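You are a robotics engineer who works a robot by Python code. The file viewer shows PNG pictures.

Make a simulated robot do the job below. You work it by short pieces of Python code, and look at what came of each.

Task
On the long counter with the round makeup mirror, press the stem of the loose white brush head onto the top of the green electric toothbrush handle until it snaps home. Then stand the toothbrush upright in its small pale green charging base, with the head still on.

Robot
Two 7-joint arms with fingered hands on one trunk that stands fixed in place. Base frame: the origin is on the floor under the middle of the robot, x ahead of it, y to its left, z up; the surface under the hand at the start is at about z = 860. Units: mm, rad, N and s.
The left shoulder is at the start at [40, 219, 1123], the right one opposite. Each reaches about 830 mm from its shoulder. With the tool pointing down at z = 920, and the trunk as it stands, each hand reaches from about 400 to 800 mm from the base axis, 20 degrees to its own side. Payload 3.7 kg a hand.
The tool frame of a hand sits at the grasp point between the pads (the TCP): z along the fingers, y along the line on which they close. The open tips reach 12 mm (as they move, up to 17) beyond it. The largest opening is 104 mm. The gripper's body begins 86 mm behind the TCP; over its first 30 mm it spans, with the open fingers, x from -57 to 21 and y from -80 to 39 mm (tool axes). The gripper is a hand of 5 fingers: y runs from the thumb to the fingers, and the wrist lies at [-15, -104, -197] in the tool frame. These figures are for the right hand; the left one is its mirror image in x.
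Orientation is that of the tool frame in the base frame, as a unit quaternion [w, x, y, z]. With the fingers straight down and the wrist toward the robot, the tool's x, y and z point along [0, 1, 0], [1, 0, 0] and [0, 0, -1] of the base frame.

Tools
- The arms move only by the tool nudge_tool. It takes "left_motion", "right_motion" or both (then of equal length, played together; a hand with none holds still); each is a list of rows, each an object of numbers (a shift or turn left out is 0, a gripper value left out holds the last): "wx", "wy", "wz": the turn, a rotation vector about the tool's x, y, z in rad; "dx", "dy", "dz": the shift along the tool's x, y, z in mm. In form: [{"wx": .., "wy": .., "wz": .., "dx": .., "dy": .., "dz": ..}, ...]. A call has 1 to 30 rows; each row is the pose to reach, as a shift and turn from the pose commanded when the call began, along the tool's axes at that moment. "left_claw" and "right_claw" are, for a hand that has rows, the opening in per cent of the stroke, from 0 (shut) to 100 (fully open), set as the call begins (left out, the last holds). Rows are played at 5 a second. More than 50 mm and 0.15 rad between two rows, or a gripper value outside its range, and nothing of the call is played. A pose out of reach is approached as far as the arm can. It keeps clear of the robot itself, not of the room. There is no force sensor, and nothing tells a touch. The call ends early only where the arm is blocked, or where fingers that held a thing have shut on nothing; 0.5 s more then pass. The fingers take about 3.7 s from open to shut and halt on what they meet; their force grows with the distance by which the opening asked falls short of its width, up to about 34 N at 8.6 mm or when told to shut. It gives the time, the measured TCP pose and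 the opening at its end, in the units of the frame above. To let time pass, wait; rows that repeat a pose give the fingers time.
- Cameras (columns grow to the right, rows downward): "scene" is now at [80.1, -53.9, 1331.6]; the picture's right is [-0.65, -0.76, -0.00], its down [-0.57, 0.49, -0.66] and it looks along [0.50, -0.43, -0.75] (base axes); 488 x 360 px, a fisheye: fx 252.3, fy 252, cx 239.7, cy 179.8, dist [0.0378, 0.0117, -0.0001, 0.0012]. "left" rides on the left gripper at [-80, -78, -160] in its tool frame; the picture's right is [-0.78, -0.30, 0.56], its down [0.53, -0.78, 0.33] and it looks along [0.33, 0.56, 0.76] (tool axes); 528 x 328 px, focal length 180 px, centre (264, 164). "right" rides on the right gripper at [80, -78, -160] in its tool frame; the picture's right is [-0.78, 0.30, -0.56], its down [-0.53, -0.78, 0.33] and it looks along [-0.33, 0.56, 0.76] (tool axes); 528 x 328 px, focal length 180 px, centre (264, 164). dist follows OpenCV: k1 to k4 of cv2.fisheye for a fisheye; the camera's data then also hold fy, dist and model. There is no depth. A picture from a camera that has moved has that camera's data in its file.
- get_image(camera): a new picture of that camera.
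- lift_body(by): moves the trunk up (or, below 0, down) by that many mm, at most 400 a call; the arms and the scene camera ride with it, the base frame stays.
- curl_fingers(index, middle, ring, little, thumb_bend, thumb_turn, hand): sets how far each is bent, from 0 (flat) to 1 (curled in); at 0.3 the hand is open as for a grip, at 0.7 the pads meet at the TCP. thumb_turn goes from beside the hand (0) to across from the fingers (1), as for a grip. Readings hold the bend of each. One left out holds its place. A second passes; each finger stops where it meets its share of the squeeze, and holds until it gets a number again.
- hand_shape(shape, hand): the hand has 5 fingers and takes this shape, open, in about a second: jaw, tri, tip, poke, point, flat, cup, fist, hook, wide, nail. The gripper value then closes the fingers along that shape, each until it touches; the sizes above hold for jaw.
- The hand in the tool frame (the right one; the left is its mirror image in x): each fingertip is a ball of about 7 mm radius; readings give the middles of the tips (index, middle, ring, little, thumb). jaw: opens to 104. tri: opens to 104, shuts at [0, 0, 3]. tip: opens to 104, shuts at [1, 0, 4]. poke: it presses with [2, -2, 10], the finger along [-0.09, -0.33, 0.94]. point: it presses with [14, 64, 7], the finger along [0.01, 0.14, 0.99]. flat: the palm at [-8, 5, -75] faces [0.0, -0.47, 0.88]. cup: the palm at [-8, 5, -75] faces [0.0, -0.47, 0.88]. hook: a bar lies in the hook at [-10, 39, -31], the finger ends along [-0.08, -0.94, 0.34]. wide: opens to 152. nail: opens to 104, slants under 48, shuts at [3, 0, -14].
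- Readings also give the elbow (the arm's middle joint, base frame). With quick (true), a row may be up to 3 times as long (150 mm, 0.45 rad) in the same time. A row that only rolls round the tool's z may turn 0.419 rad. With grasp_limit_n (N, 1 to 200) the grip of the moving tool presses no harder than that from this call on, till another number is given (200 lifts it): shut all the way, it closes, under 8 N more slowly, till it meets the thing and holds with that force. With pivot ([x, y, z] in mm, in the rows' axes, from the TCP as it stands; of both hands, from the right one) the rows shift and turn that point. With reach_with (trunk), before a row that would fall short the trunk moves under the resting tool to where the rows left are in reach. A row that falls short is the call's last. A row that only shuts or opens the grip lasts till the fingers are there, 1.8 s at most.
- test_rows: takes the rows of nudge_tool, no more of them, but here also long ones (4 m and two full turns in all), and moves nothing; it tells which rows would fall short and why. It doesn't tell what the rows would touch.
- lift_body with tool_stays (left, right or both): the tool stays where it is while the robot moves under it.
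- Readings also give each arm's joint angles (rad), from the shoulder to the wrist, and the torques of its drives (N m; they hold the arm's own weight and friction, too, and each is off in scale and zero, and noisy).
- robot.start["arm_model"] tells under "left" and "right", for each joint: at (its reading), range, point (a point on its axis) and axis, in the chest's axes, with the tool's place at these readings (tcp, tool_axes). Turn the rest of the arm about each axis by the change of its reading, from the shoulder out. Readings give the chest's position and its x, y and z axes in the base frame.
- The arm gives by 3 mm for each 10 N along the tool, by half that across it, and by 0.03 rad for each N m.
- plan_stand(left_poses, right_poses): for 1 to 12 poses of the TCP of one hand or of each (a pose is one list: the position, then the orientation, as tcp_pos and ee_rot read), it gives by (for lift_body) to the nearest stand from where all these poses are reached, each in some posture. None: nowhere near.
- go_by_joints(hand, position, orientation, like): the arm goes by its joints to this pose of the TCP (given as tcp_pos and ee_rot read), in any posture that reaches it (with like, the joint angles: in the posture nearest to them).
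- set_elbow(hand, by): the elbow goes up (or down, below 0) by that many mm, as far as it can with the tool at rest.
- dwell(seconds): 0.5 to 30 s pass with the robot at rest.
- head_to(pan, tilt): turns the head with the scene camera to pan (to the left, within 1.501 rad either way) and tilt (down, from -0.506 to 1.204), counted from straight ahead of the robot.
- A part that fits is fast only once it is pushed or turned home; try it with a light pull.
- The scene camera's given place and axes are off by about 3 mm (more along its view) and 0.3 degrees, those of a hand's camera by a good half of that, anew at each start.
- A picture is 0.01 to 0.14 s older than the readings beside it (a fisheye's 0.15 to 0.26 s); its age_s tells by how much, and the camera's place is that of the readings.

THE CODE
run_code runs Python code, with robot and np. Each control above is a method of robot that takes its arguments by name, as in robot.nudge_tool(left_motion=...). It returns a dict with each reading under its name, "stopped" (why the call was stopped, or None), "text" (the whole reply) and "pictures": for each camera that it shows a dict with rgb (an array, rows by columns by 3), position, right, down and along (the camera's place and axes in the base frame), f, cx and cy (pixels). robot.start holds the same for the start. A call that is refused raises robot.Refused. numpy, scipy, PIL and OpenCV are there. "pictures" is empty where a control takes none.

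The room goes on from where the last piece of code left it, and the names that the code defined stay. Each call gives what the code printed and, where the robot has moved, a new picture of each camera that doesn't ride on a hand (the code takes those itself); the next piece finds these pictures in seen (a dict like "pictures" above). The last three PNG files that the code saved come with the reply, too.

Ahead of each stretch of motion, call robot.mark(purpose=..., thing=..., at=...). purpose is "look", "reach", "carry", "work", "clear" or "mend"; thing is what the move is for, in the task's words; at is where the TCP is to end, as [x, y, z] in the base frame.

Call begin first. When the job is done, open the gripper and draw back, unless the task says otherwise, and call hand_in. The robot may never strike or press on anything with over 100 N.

Request:
begin()

```text
The code runs in /workdir/runs/start0.
time_s: 0.0
left_tcp_pos: [422.8, -54.4, 1140.3]
left_ee_rot: [-0.001, 0.707, 0.707, 0.0]
left_finger_gap: 103.8
left_shape: jaw
left_bend: [0.3, 0.3, 0.3, 0.3, 0.3, 0.97]
left_fingertips: [[-5.8, 57.9, 2.4], [10.8, 58.6, 3.6], [28.3, 59.2, 0.3], [43.4, 56.8, -19.7], [-0.5, -58.8, 2.8]]
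left_joint angles: [2.155, 0.175, -1.487, 1.695, 1.52, -1.649, 1.517]
left_joint torques: [16.12, 2.33, 5.91, -3.52, -0.83, 0.08, 0.0]
left_elbow: [302.7, 255.6, 1299.2]
right_tcp_pos: [292.8, -393.7, 1151.7]
right_ee_rot: [0.0, 0.707, 0.707, 0.001]
right_finger_gap: 103.7
right_shape: jaw
right_bend: [0.3, 0.3, 0.3, 0.3, 0.3, 0.97]
right_fingertips: [[5.9, 56.9, 2.5], [-10.8, 58.9, 3.4], [-27.7, 59.5, 0.3], [-42.7, 57.3, -19.3], [0.0, -59.3, 2.4]]
right_joint angles: [1.098, 1.789, -0.251, 2.142, 1.85, -1.639, 0.504]
right_joint torques: [1.76, 3.97, 6.02, -1.89, -0.47, 0.6, 0.05]
right_elbow: [-6.4, -529.1, 1171.2]
trunk travel left (down, up): [-361.0, 111.0]
chest position: [0.7, -2.1, 1123.0]
chest axes: [[1.0, 0.0, -0.0006], [0.0, 1.0, 0.0021], [0.0006, -0.0021, 1.0]]
head pan, tilt: [-0.71, 0.848]
at 0 s; pictures: scene
```

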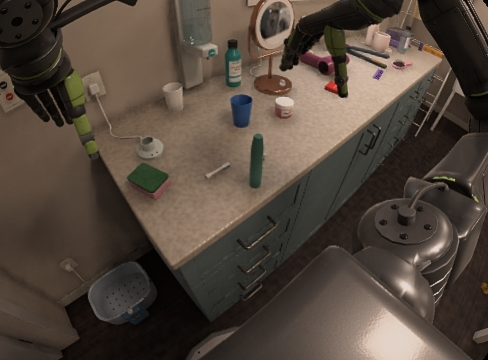

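```python
from PIL import Image
import cv2, json
print(robot.start.keys())
print(robot.start['arm_model'])
pics={}
for c in ['scene','left','right']:
    r=robot.get_image(camera=c)
    p=r['pictures'][c]; pics[c]=p
    print(c,{k:v for k,v in p.items() if k!='rgb'})
    im=Image.fromarray(p['rgb']); im=im.resize((im.width*3,im.height*3),Image.LANCZOS); im.save(c+'.png')
print(r['text'])
```

```text
dict_keys(['stopped', 'text', 'time_s', 'left_tcp_pos', 'left_ee_rot', 'left_finger_gap', 'left_shape', 'left_bend', 'left_fingertips', 'left_joint angles', 'left_joint torques', 'left_elbow', 'right_tcp_pos', 'right_ee_rot', 'right_finger_gap', 'right_shape', 'right_bend', 'right_fingertips', 'right_joint angles', 'right_joint torques', 'right_elbow', 'trunk travel left (down, up)', 'chest position', 'chest axes', 'head pan, tilt', 'pictures', 'arm_model'])
{'left': {'at': [2.15618, 0.17506, -1.4872, 1.69506, 1.52071, -1.65003, 1.51582], 'range': [[-1.15192, 2.96706], [-0.40143, 2.56563], [-2.56563, 2.56563], [0.03491, 2.51327], [-2.86234, 2.86234], [-2.00713, 2.00713], [-3.00197, 3.00197]], 'point': [[39.3, 153.0, 0.3], [39.3, 221.5, 0.2], [117.4, 238.2, 51.9], [301.5, 257.5, 176.1], [317.7, 165.3, 196.6], [316.9, -32.8, 216.3], [350.0, -33.0, 172.4]], 'axis': [[0.0, -1.0, 0.0021], [-0.5531, 0.0017, 0.8331], [-0.8204, -0.1753, -0.5442], [0.5632, -0.084, -0.822], [0.004, 0.9951, -0.0989], [-0.797, -0.0566, -0.6013], [-0.6023, 0.0022, 0.7982]], 'slides': [False, False, False, False, False, False, False], 'tcp': [421.5, -48.4, 19.2], 'tool_axes': [[-0.0001, 1.0, -0.0028], [1.0, 0.0001, 0.0007], [0.0007, -0.0028, -1.0]]}, 'right': {'at': [1.09834, 1.78914, -0.25098, 2.14222, 1.84918, -1.63886, 0.50457], 'range': [[-1.15192, 2.96706], [-0.40143, 2.56563], [-2.56563, 2.56563], [0.03491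, 2.51327], [-2.86234, 2.86234], [-2.00713, 2.00713], [-3.00197, 3.00197]], 'point': [[39.3, -148.3, 0.9], [39.3, -216.8, 1.1], [21.0, -309.7, 10.6], [-8.8, -527.4, 48.0], [56.6, -499.1, 112.1], [187.3, -402.7, 227.3], [220.4, -402.9, 183.4]], 'axis': [[0.0, -1.0, 0.0021], [-0.4545, -0.0019, -0.8907], [-0.193, -0.976, 0.1005], [-0.7295, 0.2112, 0.6505], [0.6563, 0.4839, 0.5789], [0.3856, -0.8746, 0.2939], [0.6024, -0.0027, -0.7982]], 'slides': [False, False, False, False, False, False, False], 'tcp': [291.9, -388.4, 30.1], 'tool_axes': [[0.0002, 1.0, -0.0032], [1.0, -0.0002, 0.0007], [0.0007, -0.0032, -1.0]]}}
scene {'position': array([  80.1,  -53.9, 1331.6]), 'right': array([-0.6522, -0.7581, -0.0012]), 'down': array([-0.5692,  0.4907, -0.6597]), 'along': array([ 0.5007, -0.4296, -0.7516]), 'f': 252.3, 'cx': 239.7, 'cy': 179.8, 'fy': 252.0, 'dist': array([ 0.0378,  0.0117, -0.0001,  0.0012]), 'model': 'fisheye', 'age_s': 0.211}
left {'position': array([ 345.3, -133.2, 1299.6]), 'right': array([-0.2968, -0.776 , -0.5566]), 'down': array([-0.7771,  0.5349, -0.3315]), 'along': array([ 0.5549,  0.3342, -0.7618]), 'f': 179.6, 'cx': 264.0, 'cy': 164.0, 'age_s': 0.018}
right {'position': array([ 215.6, -314.7, 1311.2]), 'right': array([ 0.2973, -0.7765,  0.5555]), 'down': array([-0.7769, -0.5349, -0.332 ]), 'along': array([ 0.5549, -0.3329, -0.7623]), 'f': 179.6, 'cx': 264.0, 'cy': 164.0, 'age_s': 0.039}
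taken
at 0 s; pictures: scene.png, left.png, right.png
```

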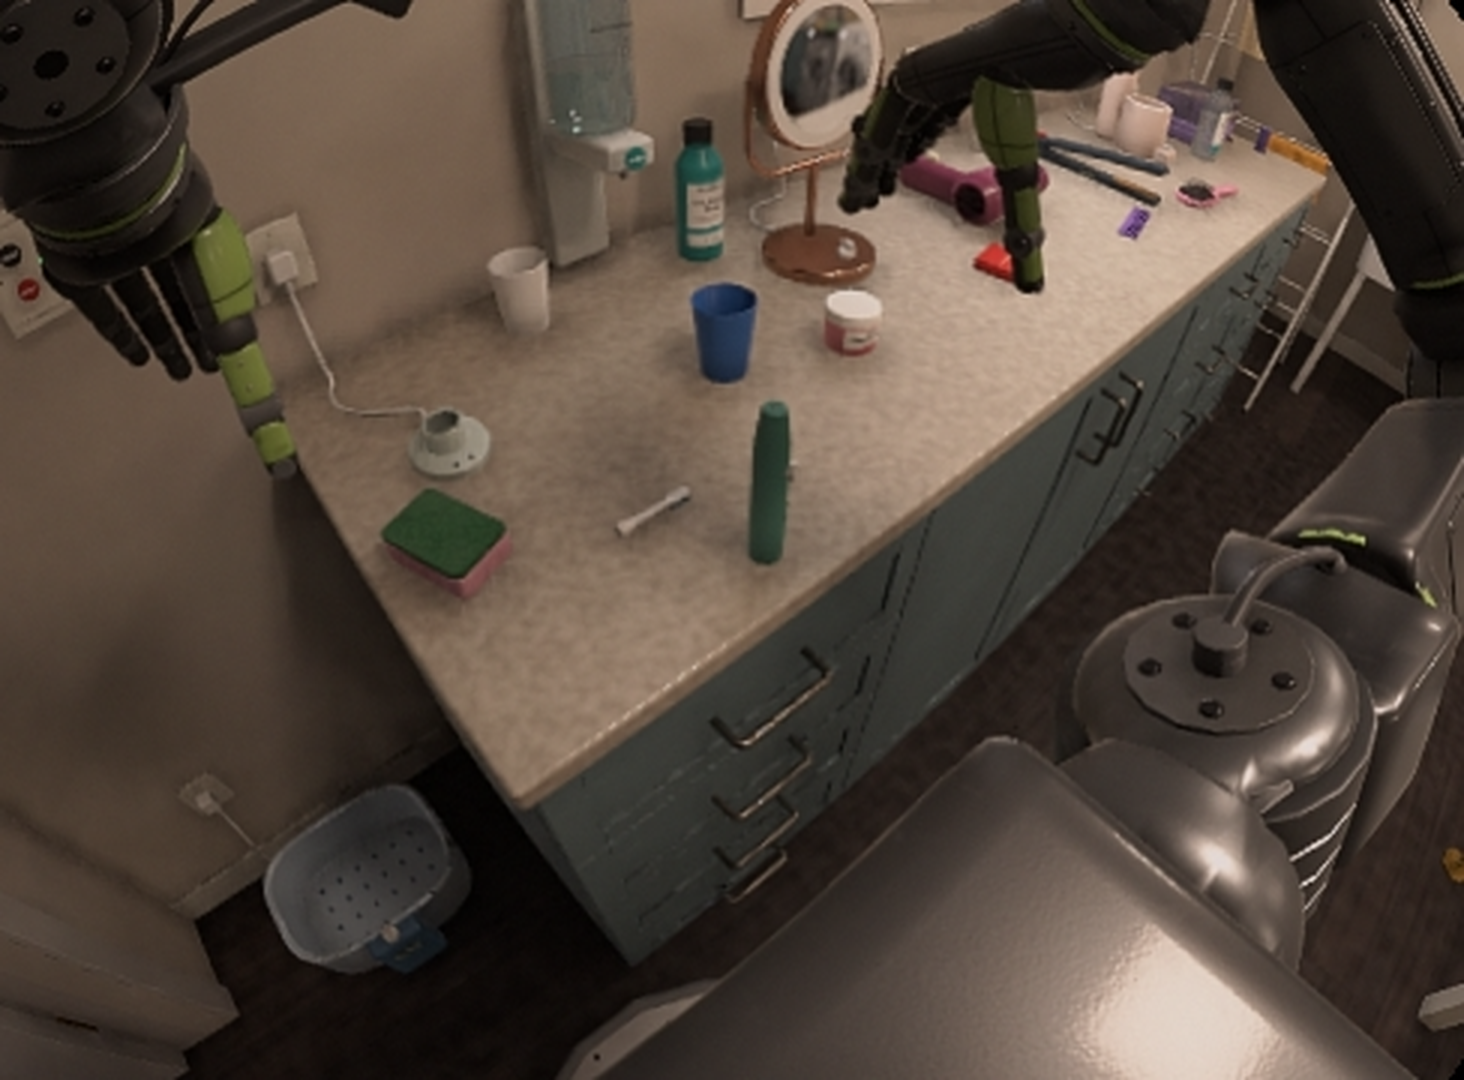

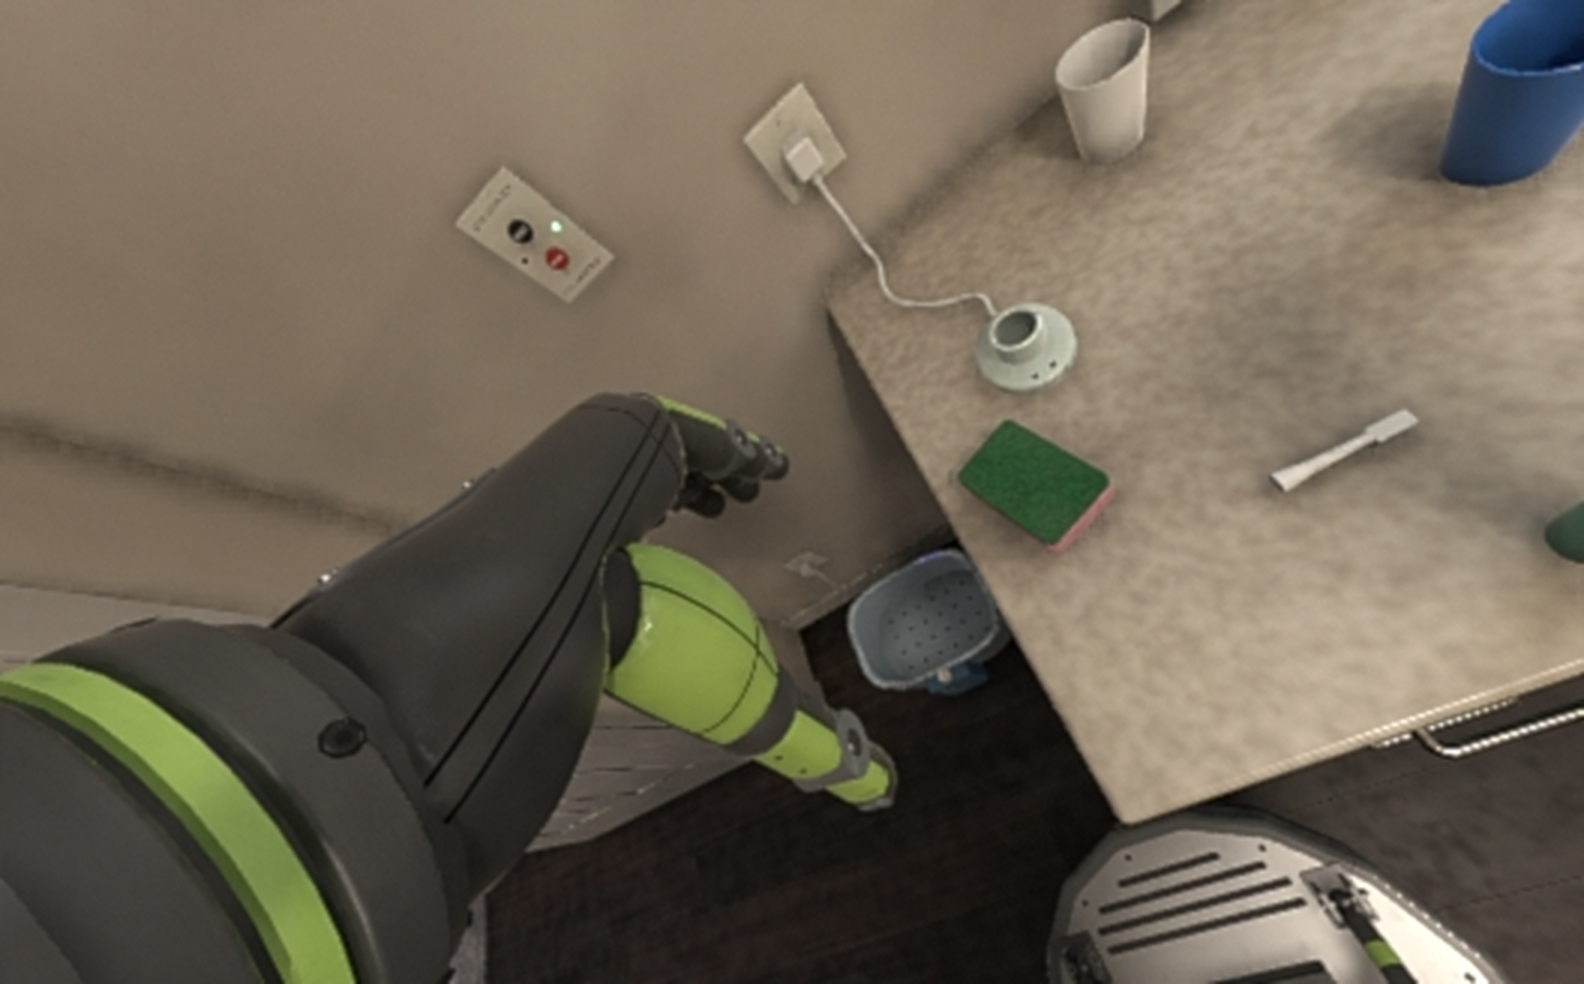

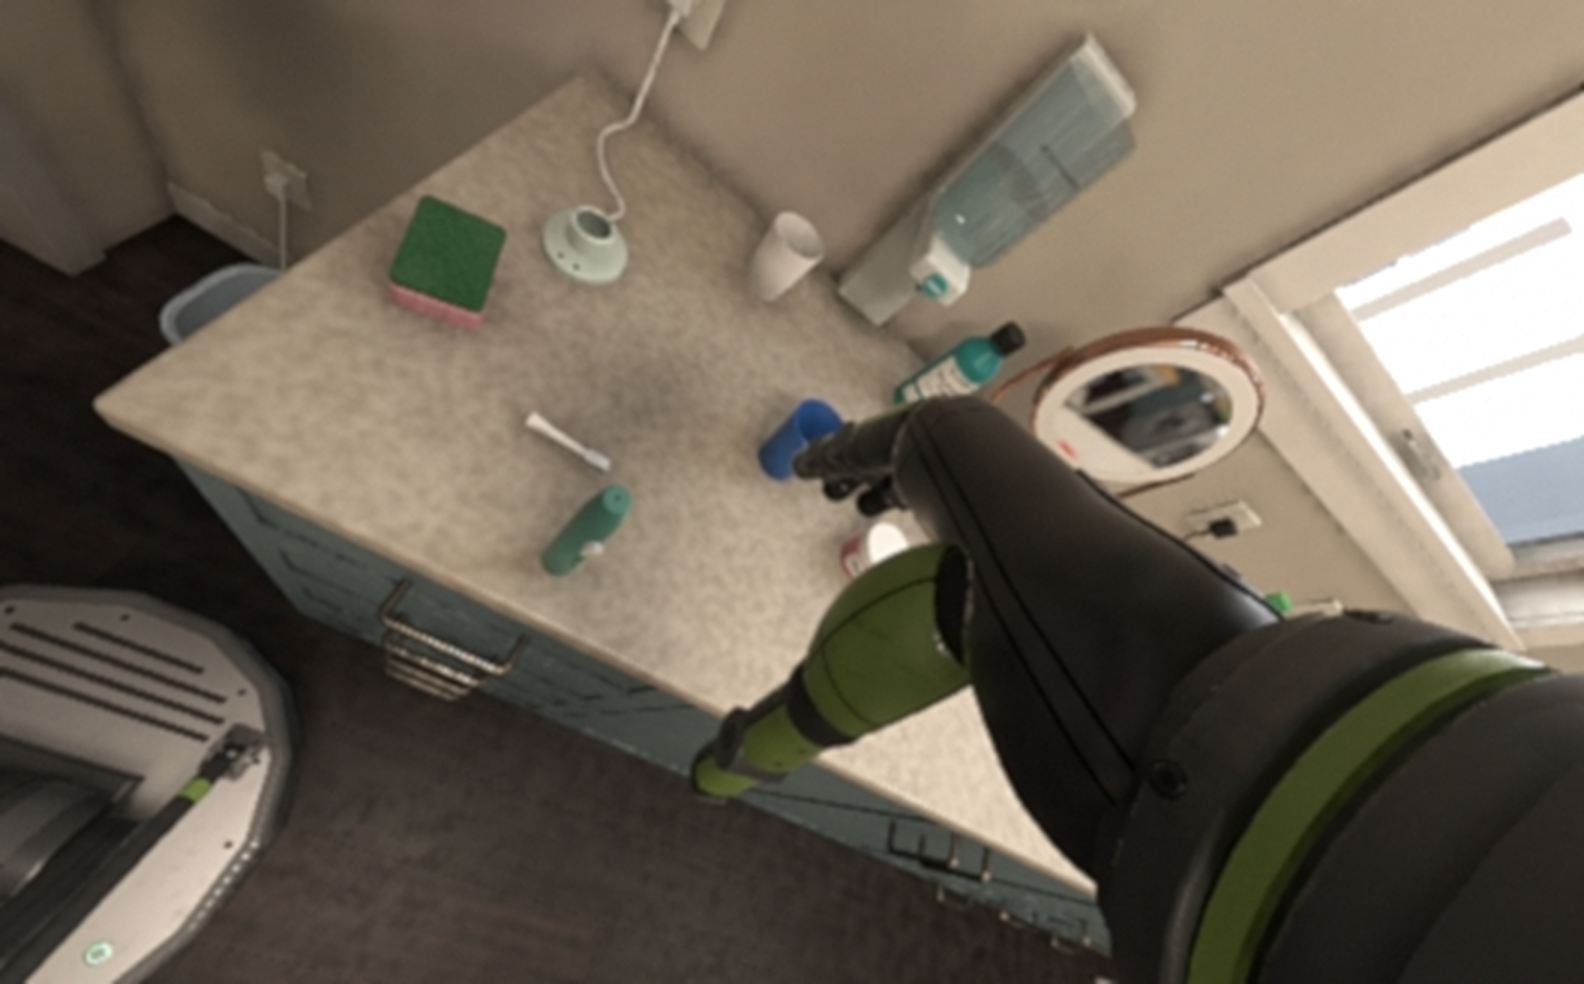

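```python
from scipy.spatial.transform import Rotation as Rot, Slerp
from scipy.optimize import least_squares
from PIL import ImageDraw
np.set_printoptions(precision=2,suppress=True)
def grab(c,n=4):
    ims=[]
    for i in range(n):
        p=robot.get_image(camera=c)['pictures'][c]; ims.append(p['rgb'].astype(float))
    p=dict(p); p['rgb']=np.mean(ims,0).round().astype(np.uint8); return p
def camR(p):
    M=np.array([p['right'],p['down'],p['along']]); U,_,V=np.linalg.svd(M); return U@V
def proj(p,X):
    X=np.atleast_2d(np.array(X,float)); c=(X-p['position'])@camR(p).T
    if p.get('model')=='fisheye':
        r=np.hypot(c[:,0],c[:,1]); th=np.arctan2(r,c[:,2]); k=p['dist']
        td=th*(1+k[0]*th**2+k[1]*th**4+k[2]*th**6+k[3]*th**8)
        o=np.c_[p['cx']+p['f']*td*c[:,0]/r,p['cy']+p['fy']*td*c[:,1]/r]
    else:
        o=np.c_[p['cx']+p['f']*c[:,0]/c[:,2],p['cy']+p['f']*c[:,1]/c[:,2]]
    return o
def ray(p,uv):
    x=(uv[0]-p['cx'])/p['f']; y=(uv[1]-p['cy'])/p.get('fy',p['f'])
    if p.get('model')=='fisheye':
        td=np.hypot(x,y); th=td; k=p['dist']
        for i in range(20): th=td/(1+k[0]*th**2+k[1]*th**4+k[2]*th**6+k[3]*th**8)
        d=np.array([np.sin(th)*x/td,np.sin(th)*y/td,np.cos(th)])
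    else: d=np.array([x,y,1.]); d/=np.linalg.norm(d)
    return d@camR(p)
def onz(p,uv,z):
    d=ray(p,uv); return p['position']+d*(z-p['position'][2])/d[2]
def tri(obs):
    A=np.zeros((3,3));b=np.zeros(3)
    for p,uv in obs:
        d=ray(p,uv);M=np.eye(3)-np.outer(d,d);A+=M;b+=M@p['position']
    X=np.linalg.solve(A,b)
    return X,[(proj(p,X)[0]-uv).round(2) for p,uv in obs]
def crop(p,c,h,s=12,pts=None,name=None,gain=1,w=None):
    w=w or h
    x0=int(round(c[0]))-w;y0=int(round(c[1]))-h
    im=Image.fromarray(np.clip(p['rgb'].astype(float)*gain,0,255).astype(np.uint8)).crop((x0,y0,x0+2*w,y0+2*h)).resize((2*w*s,2*h*s),Image.BICUBIC)
    d=ImageDraw.Draw(im)
    st=5 if s>=8 else (10 if s>=4 else 20)
    for x in range(x0,x0+2*w):
        if x%st==0:
            X=(x-x0+.5)*s; d.line([X,0,X,7],fill='yellow'); d.text((X-8,8),str(x),fill='yellow')
    for y in range(y0,y0+2*h):
        if y%st==0:
            Y=(y-y0+.5)*s; d.line([0,Y,7,Y],fill='yellow'); d.text((8,Y-5),str(y),fill='yellow')
    if pts is not None:
        for u,v in proj(p,pts):
            X=(u-x0+.5)*s;Y=(v-y0+.5)*s; d.ellipse([X-1.5,Y-1.5,X+1.5,Y+1.5],fill='red')
    if name: im.save(name)
    return im
def side(ims,name):
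    W=sum(i.width for i in ims);H=max(i.height for i in ims);o=Image.new('RGB',(W,H));x=0
    for i in ims:o.paste(i,(x,0));x+=i.width
    o.save(name)
P0={c:grab(c,6) for c in ['scene','left','right']}
S,L,R_=P0['scene'],P0['left'],P0['right']
side([crop(S,(217,170),20,14),crop(L,(448,150),30,10),crop(R_,(189,147),20,14)],'a.png')
side([crop(S,(257,160),35,12),crop(R_,(196,176),25,16)],'b.png')
side([crop(S,(149,147),20,14),crop(L,(342,115),22,13),crop(R_,(195,81),20,14)],'c.png')
```

```text
at 0 s; pictures: a.png, b.png, c.png
```

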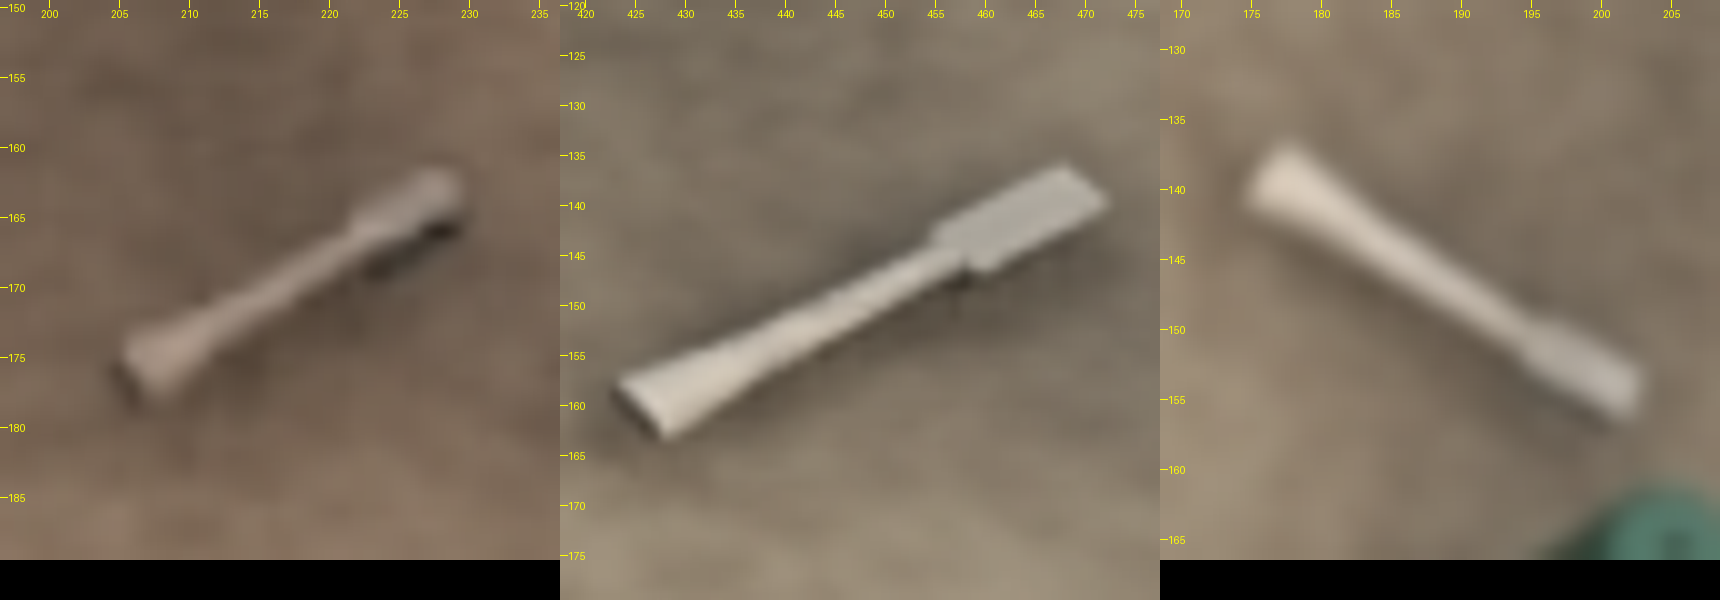

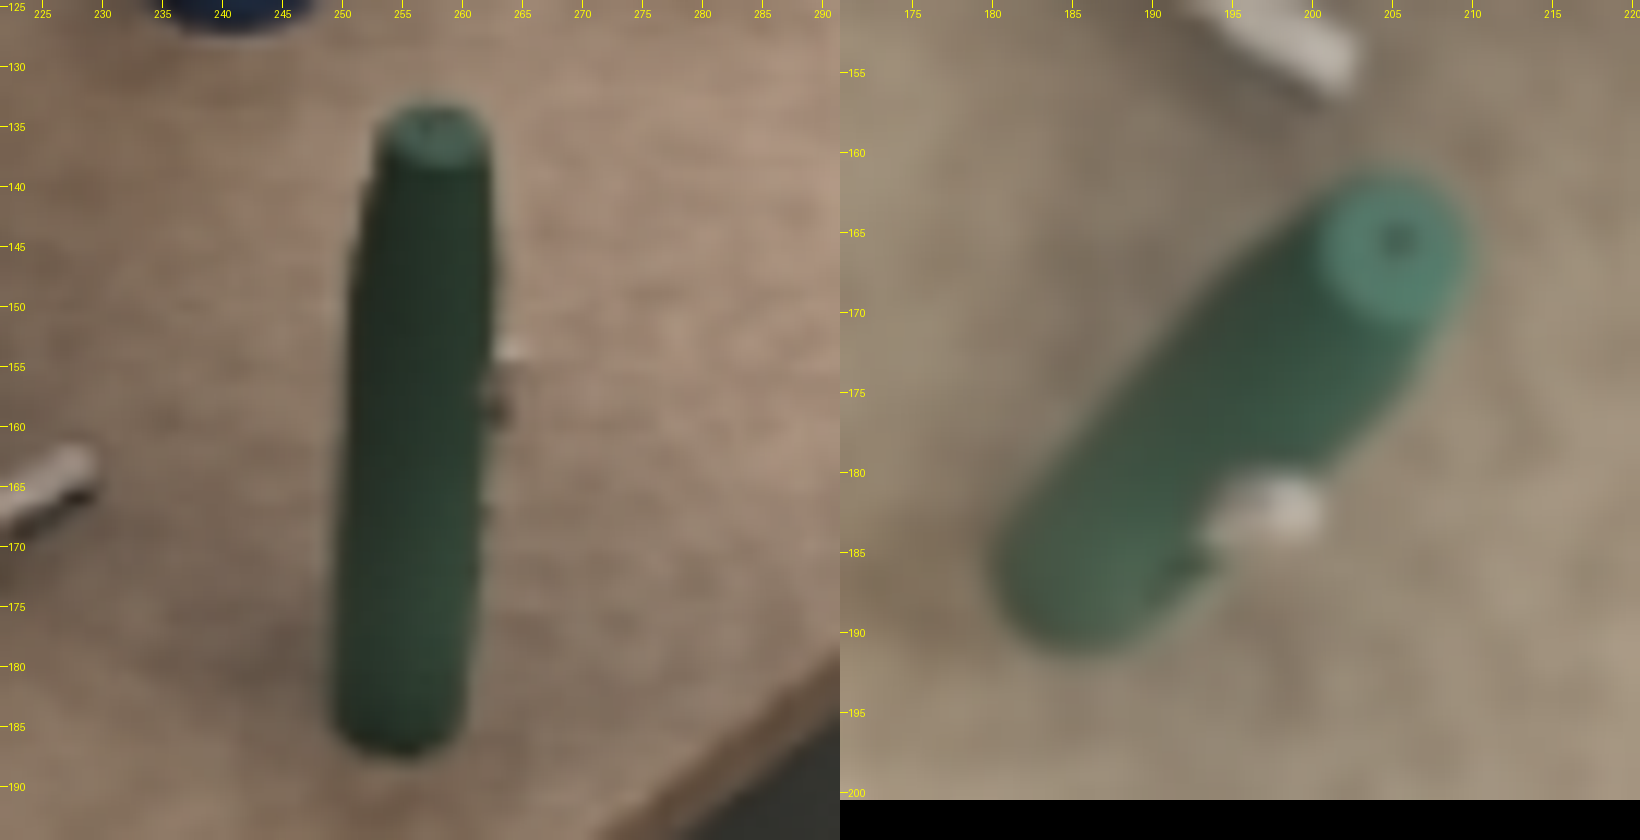

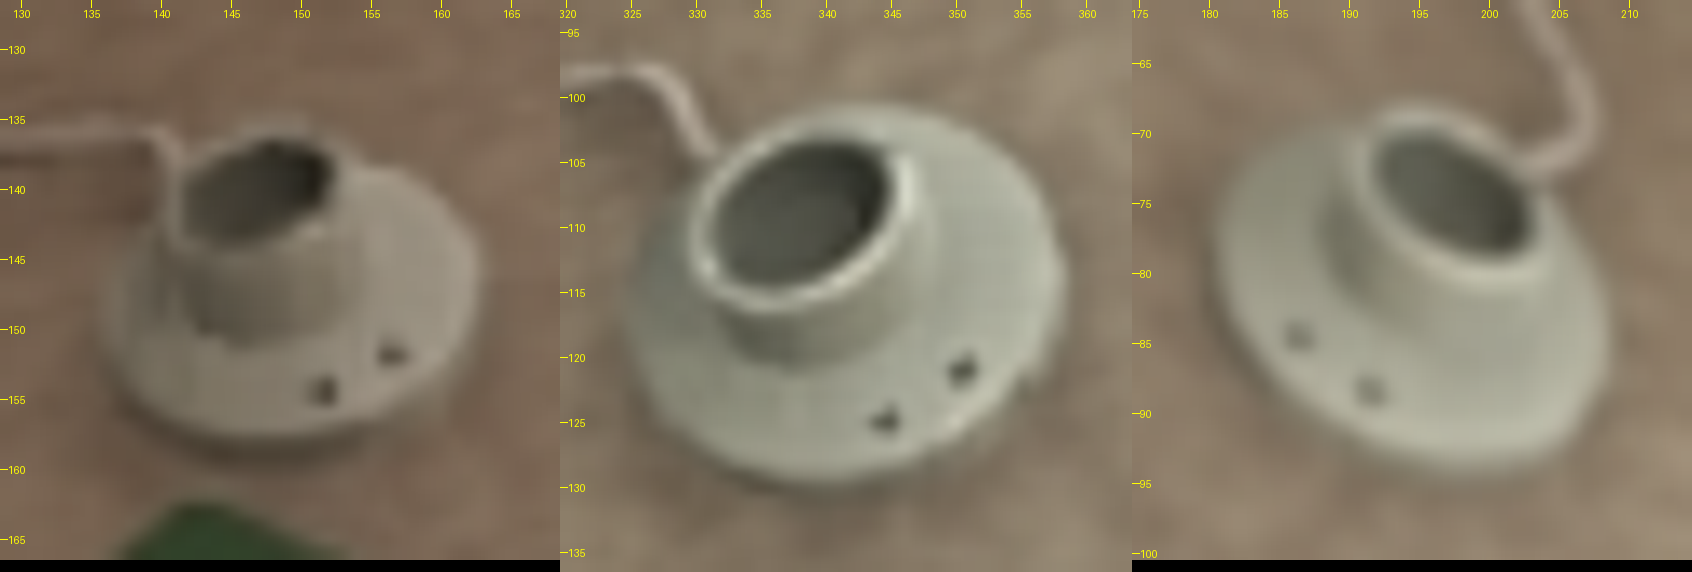

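```python
print('led1',tri([(S,(151.6,154.4)),(L,(344.5,124.9)),(R_,(186.4,84.5))]))
print('led2',tri([(S,(156.5,151.8)),(L,(350.4,121.0)),(R_,(191.5,88.4))]))
print('socket',tri([(S,(146.8,140.2)),(L,(338.1,109.0)),(R_,(197.3,74.2))]))
print('stem end',tri([(S,(206.2,176.3)),(L,(425.6,160.6)),(R_,(176.0,138.8))]))
print('head end',tri([(S,(228.8,162.3)),(L,(470.1,137.7)),(R_,(202.5,154.7))]))
print('head start',tri([(S,(222.0,165.8)),(L,(456.8,144.8)),(R_,(194.8,150.8))]))
print('handle top',tri([(S,(257.6,135.6)),(R_,(205.2,165.8))]))
print('handle bot',tri([(S,(254.6,183.8)),(R_,(185.4,186.2))]))
print('button',tri([(S,(263.5,156.5)),(R_,(197,182.5))]))
print('corner',tri([(S,(174,267)),(L,(374.5,273)),(R_,(32,134.5))]))
side([crop(S,(174,267),20,14),crop(L,(374,273),20,14),crop(R_,(32,134),20,14)],'a.png')
side([crop(L,(508,176),20,14)],'b.png')
for n,o in dict(bluecup=[(S,(241,100)),(R_,(272,141))],whitecup=[(S,(172.5,87)),(L,(367.5,17.5)),(R_,(265.5,78.5))],jar=[(S,(284,102)),(R_,(296,181))],sponge=[(S,(148,177.5)),(L,(344.5,160.5)),(R_,(149,84.5))]).items(): print(n,tri(o))
for uv in [(174,267),(441,59),(95,127),(300,171),(272,84),(233,83)]: print(uv,onz(S,uv,860))
```

```text
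led1 (array([ 612.14, -191.81,  874.4 ]), [array([0.42, 0.46]), array([0.07, 0.28]), array([ 0.38, -0.74])])
led2 (array([ 612.53, -207.79,  873.83]), [array([0.46, 0.49]), array([0.06, 0.3 ]), array([ 0.4 , -0.79])])
socket (array([ 645.1 , -199.94,  900.71]), [array([0.48, 0.49]), array([0.01, 0.28]), array([ 0.38, -0.79])])
stem end (array([ 447.13, -260.37,  873.16]), [array([0.02, 0.33]), array([0.48, 0.32]), array([ 0.41, -0.47])])
head end (array([ 448.  , -333.13,  873.7 ]), [array([0.13, 0.29]), array([0.37, 0.28]), array([ 0.32, -0.46])])
head start (array([ 446.96, -311.62,  874.79]), [array([0.59, 0.62]), array([0.42, 0.35]), array([ 0.48, -1.06])])
handle top (array([ 358.09, -340.9 , 1012.62]), [array([0.32, 0.19]), array([ 0.06, -0.42])])
handle bot (array([ 356.45, -339.57,  865.39]), [array([0.3 , 0.15]), array([ 0.04, -0.35])])
button (array([ 343.94, -348.73,  959.81]), [array([0.39, 0.2 ]), array([ 0.06, -0.49])])
corner (array([310.49, -71.81, 851.8 ]), [array([-1.33, -0.34]), array([0.68, 0.29]), array([0.21, 0.98])])
bluecup (array([ 553.93, -466.05,  959.29]), [array([0.06, 0.05]), array([ 0.02, -0.08])])
whitecup (array([ 776.38, -366.09,  952.81]), [array([0.19, 0.37]), array([0.23, 1.06]), array([ 0.75, -0.85])])
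jar (array([ 516.74, -611.63,  916.29]), [array([-0.62, -0.38]), array([-0.1 ,  0.73])])
sponge (array([ 522.  , -141.77,  893.06]), [array([0.59, 0.1 ]), array([-0.45,  0.33]), array([ 0.27, -0.36])])
(174, 267) [304.27 -73.28 860.  ]
(441, 59) [  321.91 -2295.96   860.  ]
(95, 127) [915.79 -98.63 860.  ]
(300, 171) [ 314.68 -462.68  860.  ]
(272, 84) [ 698.32 -756.25  860.  ]
(233, 83) [ 804.7  -641.03  860.  ]
at 0 s; pictures: a.png, b.png
```

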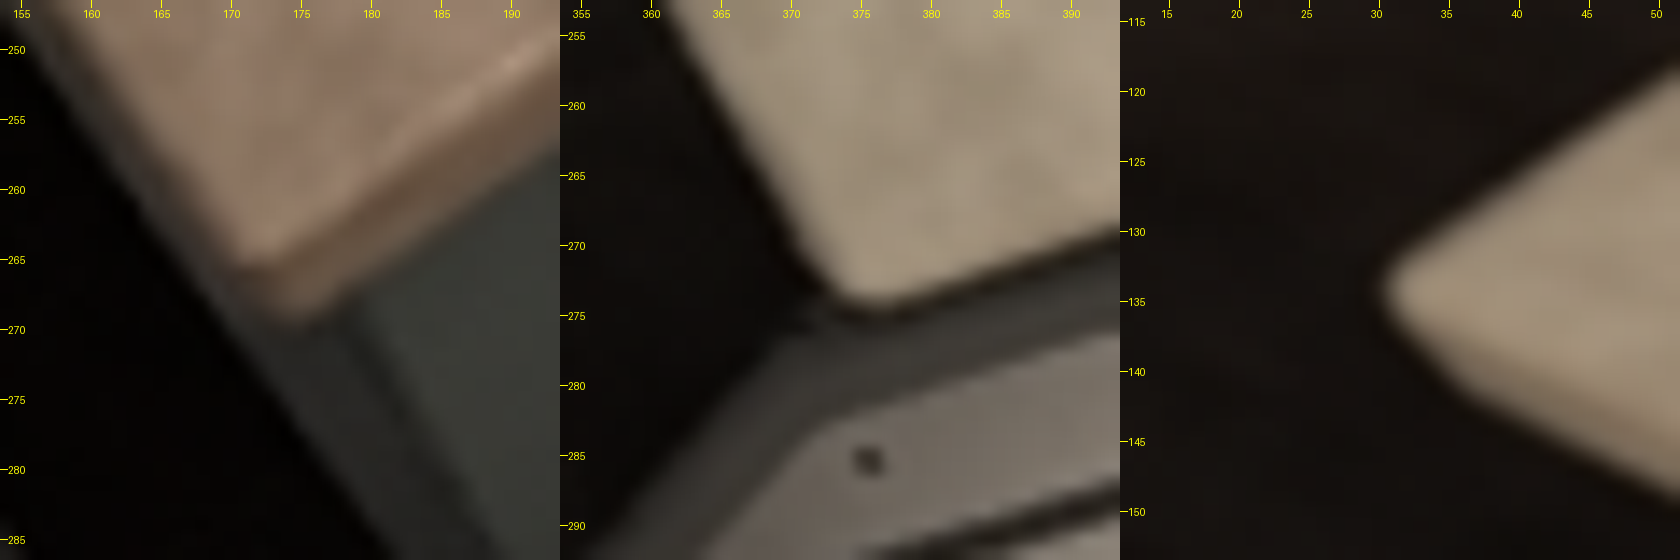

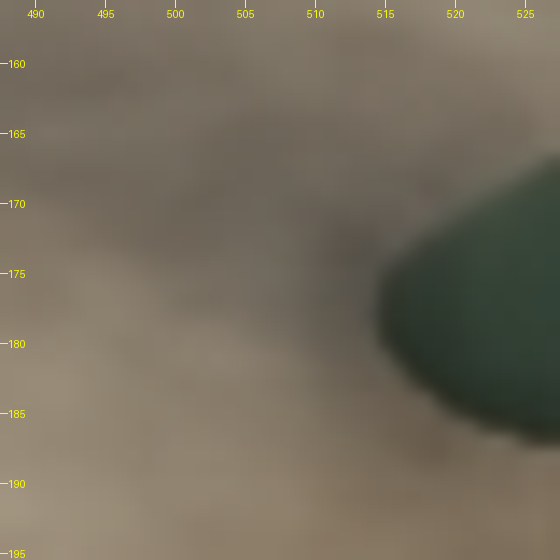

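```python
_grab=grab
def grab(c,n=4):
    p=_grab(c,n); p['cam']=c
    if c!='scene': p['cx']-=.5; p['cy']-=.5
    return p
for c,p in P0.items():
    p['cam']=c
    if c!='scene': p['cx']=263.5;p['cy']=163.5
def ortho(p,z=860,x=(300,900),y=(-620,-60),res=1.0):
    xs=np.arange(x[0],x[1],res);ys=np.arange(y[0],y[1],res)
    X,Y=np.meshgrid(xs,ys,indexing='ij')
    uv=proj(p,np.c_[X.ravel(),Y.ravel(),np.full(X.size,z)]).astype(np.float32)
    return cv2.remap(p['rgb'],uv[:,0].reshape(X.shape),uv[:,1].reshape(X.shape),cv2.INTER_CUBIC)
O={c:ortho(p) for c,p in P0.items()}
side([Image.fromarray(O[c][::-1,::-1]) for c in O],'a.png')
def hp(im,s1=2.0,s2=9):
    g=np.log(im.astype(np.float32).mean(2)+5); return cv2.GaussianBlur(g,(0,0),s1)-cv2.GaussianBlur(g,(0,0),s2)
def match(A,B,i,j,h=24,m=10):
    T=A[i-h:i+h,j-h:j+h];W=B[i-h-m:i+h+m,j-h-m:j+h+m]
    if T.shape!=(2*h,2*h) or W.shape!=(2*(h+m),)*2: return None
    if np.abs(T).max()>.09 or np.abs(W[m:-m,m:-m]).max()>.09 or T.std()<1e-3 or W.std()<1e-3: return None
    c=cv2.matchTemplate(W,T,cv2.TM_CCOEFF_NORMED);a,b=np.unravel_index(c.argmax(),c.shape)
    if c.max()<.7 or min(a,b)==0 or max(a,b)==2*m: return None
    f=lambda l,x,r:.5*(l-r)/(l-2*x+r)
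    return a-m+f(*c[a-1:a+2,b]),b-m+f(*c[a,b-1:b+2]),c.max()
H={c:hp(O[c]) for c in O}
for i in range(50,560,50):
  for j in range(50,520,50):
    a=match(H['left'],H['right'],i,j);b=match(H['left'],H['scene'],i,j)
    if a and b:
        X=np.array([300+i,-620+j,860.])
        o=[(L,proj(L,X)[0]),(R_,proj(R_,X+[a[0],a[1],0])[0]),(S,proj(S,X+[b[0],b[1],0])[0])]
        print(X[:2],np.array(a),np.array(b),tri(o[:2])[0][2].round(1),tri(o)[0][2].round(1))
```

```text
[ 350. -220.] [-0.   -0.64  0.98] [ 3.04 -0.14  0.97] 858.9 861.8
[ 350. -170.] [ 0.04 -1.16  0.97] [ 2.99 -0.02  0.95] 858.1 861.2
[ 350. -120.] [-0.33 -1.32  0.96] [2.25 0.2  0.94] 857.4 860.4
[ 400. -270.] [-0.36 -0.78  0.97] [ 3.18 -0.81  0.96] 858.3 861.9
[ 400. -220.] [-0.32 -0.82  0.98] [ 3.26 -0.31  0.97] 858.2 861.7
[ 400. -170.] [-0.4  -1.2   0.98] [3.14 0.05 0.99] 857.5 861.1
[ 400. -120.] [-0.26 -1.4   0.98] [3.03 0.32 0.99] 857.3 860.7
[ 450. -220.] [-0.94 -0.97  0.96] [ 3.6  -0.25  0.95] 857.3 861.5
[ 450. -170.] [-0.53 -1.08  0.95] [3.77 0.1  0.91] 857.6 861.4
[ 500. -370.] [-1.35 -0.02  0.95] [ 4.61 -1.37  0.95] 858.5 863.3
[ 500. -320.] [-1.08 -0.24  0.96] [ 4.74 -0.86  0.93] 858.5 863.0
[ 500. -270.] [-0.97 -0.73  0.96] [ 4.64 -0.31  0.94] 857.7 862.2
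[ 550. -420.] [-1.34  0.13  0.86] [ 5.31 -1.32  0.75] 858.7 863.5
[ 550. -370.] [-1.72  0.16  0.93] [ 4.86 -1.41  0.92] 858.5 863.3
[ 550. -320.] [-1.36 -0.31  0.95] [ 5.16 -1.    0.95] 858.1 863.0
[ 550. -270.] [-1.58 -0.73  0.97] [ 4.76 -0.43  0.97] 857.2 862.0
[ 600. -370.] [-2.2   0.22  0.96] [ 5.84 -1.03  0.92] 858.2 863.4
[ 600. -320.] [-2.2  -0.23  0.96] [ 5.47 -0.8   0.94] 857.5 862.7
[ 600. -270.] [-2.07 -0.76  0.94] [ 5.18 -0.67  0.93] 856.8 862.0
[ 650. -420.] [-2.74  0.78  0.95] [ 6.13 -1.72  0.92] 858.6 864.0
[ 650. -370.] [-2.39  0.09  0.97] [ 6.4  -1.02  0.94] 857.9 863.1
[ 650. -320.] [-2.16 -0.52  0.95] [ 6.48 -0.91  0.92] 857.1 862.6
[ 700. -420.] [-3.18  0.51  0.92] [ 6.74 -1.41  0.91] 857.8 863.3
[ 700. -370.] [-3.47  0.34  0.91] [ 7.06 -1.1   0.91] 857.5 863.2
[ 700. -320.] [-2.89 -0.13  0.94] [ 6.74 -0.95  0.93] 857.4 862.8
[ 700. -120.] [-2.48 -1.53  0.92] [6.19 0.61 0.95] 855.3 860.9
[ 750. -470.] [-3.83  1.41  0.94] [ 8.35 -1.63  0.94] 858.7 864.5
[ 750. -320.] [-4.41 -0.36  0.78] [ 7.4  -0.64  0.84] 855.9 861.9
[ 750. -270.] [-3.4  -0.71  0.9 ] [ 7.47 -0.45  0.91] 856.2 861.9
[ 800. -470.] [-5.03  1.15  0.87] [ 8.52 -1.84  0.88] 857.4 863.5
[ 800. -270.] [-3.83 -0.98  0.96] [ 8.17 -0.75  0.95] 855.6 861.7
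[ 800. -220.] [-3.52 -1.31  0.93] [ 8.29 -0.15  0.93] 855.2 861.3
[ 850. -270.] [-4.22 -0.96  0.88] [9.   0.19 0.76] 855.5 860.8
[ 850. -220.] [-4.44 -1.27  0.9 ] [8.26 1.05 0.81] 855.0 859.8
at 0 s; pictures: a.png
```

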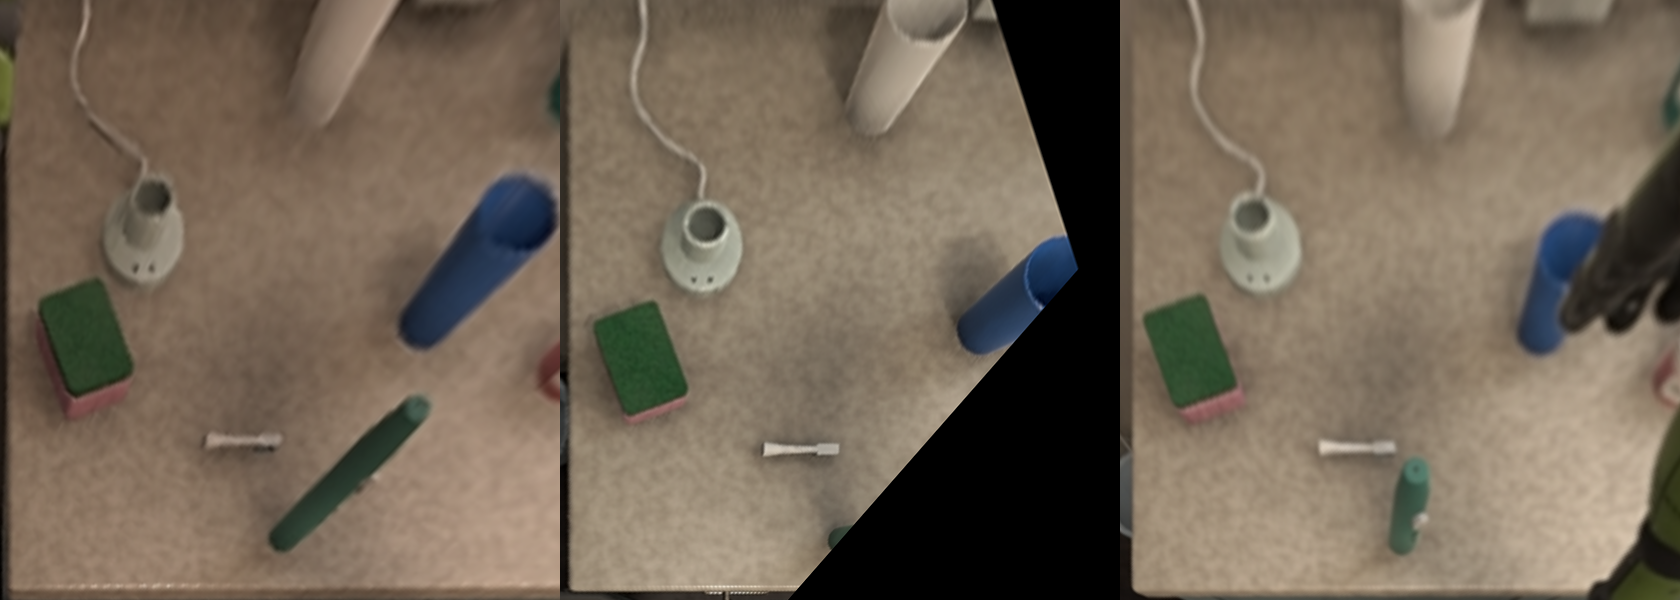

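```python
CAL={c:np.zeros(6) for c in ['scene','left','right']}; Z0=860.
def cor(p,cal=None,extra=None):
    p=p.get('raw',p)
    v=(cal or CAL)[p['cam']].copy()
    v=v+(extra if extra is not None else p.get('extra',np.zeros(6)))
    Rm=camR(p); q=dict(p); q['raw']=p
    q['position']=p['position']+v[:3]@Rm
    R2=Rot.from_rotvec(np.radians(v[3:])).as_matrix().T@Rm
    q['right'],q['down'],q['along']=R2; return q
def rays(p,uv): return np.array([ray(p,u) for u in uv])
def camrays(p,uv): return rays(p,uv)@camR(p).T
def pairs(p,q,step=40,h=20,m=8):
    pc,qc=cor(p),cor(q)
    A,B=hp(ortho(pc,Z0)),hp(ortho(qc,Z0)); a=[];b=[]
    for i in range(40,570,step):
        for j in range(40,520,step):
            mm=match(A,B,i,j,h,m)
            if mm and mm[2]>.88:
                X=np.array([300+i,-620+j,Z0]); a.append(proj(pc,X)[0]); b.append(proj(qc,X+[mm[0],mm[1],0])[0])
    if len(a)<3: return None
    return camrays(pc,a),camrays(qc,b)
VIEWS=[S,L,R_]; PAIRS={}
def addpairs(lst):
    for i,j in lst:
        m=pairs(VIEWS[i],VIEWS[j])
        if m is not None: PAIRS[i,j]=m; print((i,j),len(m[0]),end='; ')
addpairs([(0,1),(0,2),(1,2)])
def BA(zs=3):
    global Z0
    n=len(VIEWS)
    sig=np.r_[[2,2,4,.25,.25,.25],[1.2,1.2,2,.15,.15,.15]*2]
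    def un(x): return {'scene':x[0:6],'left':x[6:12],'right':x[12:18]},x[18],x[19:].reshape(n,6)
    def f(x):
        cal,z,e=un(x); V=[cor(p,cal,e[k]) for k,p in enumerate(VIEWS)]; Rs=[camR(v) for v in V]; r=[]
        def hit(k,d):
            d=d@Rs[k]; return (V[k]['position']+d*((z-V[k]['position'][2])/d[:,2])[:,None])[:,:2]
        for (i,j),(a,b) in PAIRS.items(): r.append(((hit(i,a)-hit(j,b))/.35).ravel())
        return np.r_[x[:18]/sig,(z-860)/zs,(e/np.array([.3,.3,.3,.04,.04,.04])).ravel(),np.concatenate(r)]
    x0=np.r_[CAL['scene'],CAL['left'],CAL['right'],Z0,np.zeros(6*n)]
    s=least_squares(f,x0,loss='soft_l1',f_scale=2); cal,Z0,e=un(s.x)
    CAL.update({k:v.copy() for k,v in cal.items()})
    for k,p in enumerate(VIEWS): p['extra']=e[k].copy()
    sd=np.sqrt(np.diag(np.linalg.inv(s.jac.T@s.jac)))
    print('\nZ0',round(Z0,2),'+-',sd[18].round(2),'rms',(s.fun[19+6*n:].std()*.35).round(3)); print(CAL); print(sd[:18]); print(e)
BA()
s,l,r=cor(S),cor(L),cor(R_)
print('led1',tri([(s,(151.6,154.4)),(l,(344.5,124.9)),(r,(186.4,84.5))]))
print('socket',tri([(s,(146.8,140.2)),(l,(338.1,109.0)),(r,(197.3,74.2))]))
print('stem end',tri([(s,(205.8,176.5)),(l,(425.4,160.8)),(r,(176.0,139.0))]))
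print('head end',tri([(s,(228.8,162.3)),(l,(470.1,137.7)),(r,(202.5,154.7))]))
print('head start',tri([(s,(222.0,165.8)),(l,(456.8,144.8)),(r,(194.8,150.8))]))
print('handle top',tri([(s,(257.6,135.6)),(r,(205.2,165.8))]))
print('handle bot',tri([(s,(254.6,183.8)),(r,(185.4,186.2))]))
print('button',tri([(s,(263.5,156.5)),(r,(197,182.5))]))
```

```text
(0, 1) 37; (0, 2) 33; (1, 2) 48; 
Z0 860.56 +- 2.27 rms 0.232
{'scene': array([-0.82,  0.48,  2.75, -0.2 ,  0.19, -0.04]), 'left': array([ 0.71, -0.26,  0.27, -0.1 , -0.04,  0.06]), 'right': array([-0.1 , -0.22, -2.3 ,  0.07,  0.01, -0.03])}
[1.04 1.12 1.69 0.07 0.09 0.09 1.07 0.92 1.25 0.09 0.1  0.1  0.97 0.92
 1.31 0.08 0.09 0.09]
[[-0.02  0.01  0.01 -0.    0.   -0.  ]
 [ 0.04 -0.02  0.01 -0.01 -0.    0.  ]
 [-0.01 -0.01 -0.05  0.    0.   -0.  ]]
led1 (array([ 610.89, -191.99,  872.61]), [array([-0.07, -0.09]), array([-0.03,  0.05]), array([0.  , 0.11])])
socket (array([ 643.95, -200.16,  898.84]), [array([-0.03, -0.13]), array([-0.09,  0.04]), array([-0.04,  0.15])])
stem end (array([ 446.77, -260.36,  869.6 ]), [array([-0.01,  0.05]), array([0.08, 0.03]), array([ 0.05, -0.06])])
head end (array([ 447.79, -333.95,  870.26]), [array([-0.08, -0.04]), array([ 0.02, -0.01]), array([-0.02,  0.08])])
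head start (array([ 446.61, -312.24,  871.6 ]), [array([0.35, 0.29]), array([0.1 , 0.08]), array([ 0.16, -0.5 ])])
handle top (array([ 358.91, -341.81, 1008.64]), [array([-0.02, -0.01]), array([-0.  ,  0.03])])
handle bot (array([ 356.7 , -340.74,  860.66]), [array([0.06, 0.03]), array([ 0.01, -0.07])])
button (array([ 344.43, -349.83,  955.51]), [array([0.15, 0.08]), array([ 0.02, -0.18])])
at 0 s; pictures: none, as the robot has not moved
```

```python
def ring(c,r,ax=(0,0,1),n=36):
    ax=np.array(ax,float);ax/=np.linalg.norm(ax);u=np.cross(ax,[1,0,0] if abs(ax[0])<.9 else [0,1,0]);u/=np.linalg.norm(u);v=np.cross(ax,u)
    t=np.linspace(0,2*np.pi,n,endpoint=False);return np.array(c)+r*(np.outer(np.cos(t),u)+np.outer(np.sin(t),v))
hx,hy=358.2,-341.3
pts=np.vstack([ring([hx,hy,z],rr) for z,rr in [(861,12.5),(900,13.3),(980,12.5),(1009.3,9)]])
a=np.radians(212);e=np.array([np.cos(a),np.sin(a),0])
pts=np.vstack([pts,ring(np.array([hx,hy,954])+e*16.5,4.5,e,14)])
side([crop(s,(257,160),32,14,pts,w=16,gain=1.6),crop(r,(196,176),20,20,pts,gain=1.4),crop(l,(516,176),14,14,pts,gain=1.4)],'a.png')
side([crop(s,(260,160),14,28,gain=1.6),crop(r,(196,183),14,28,gain=1.3)],'b.png')
```

```text
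at 0 s; pictures: a.png, b.png
```

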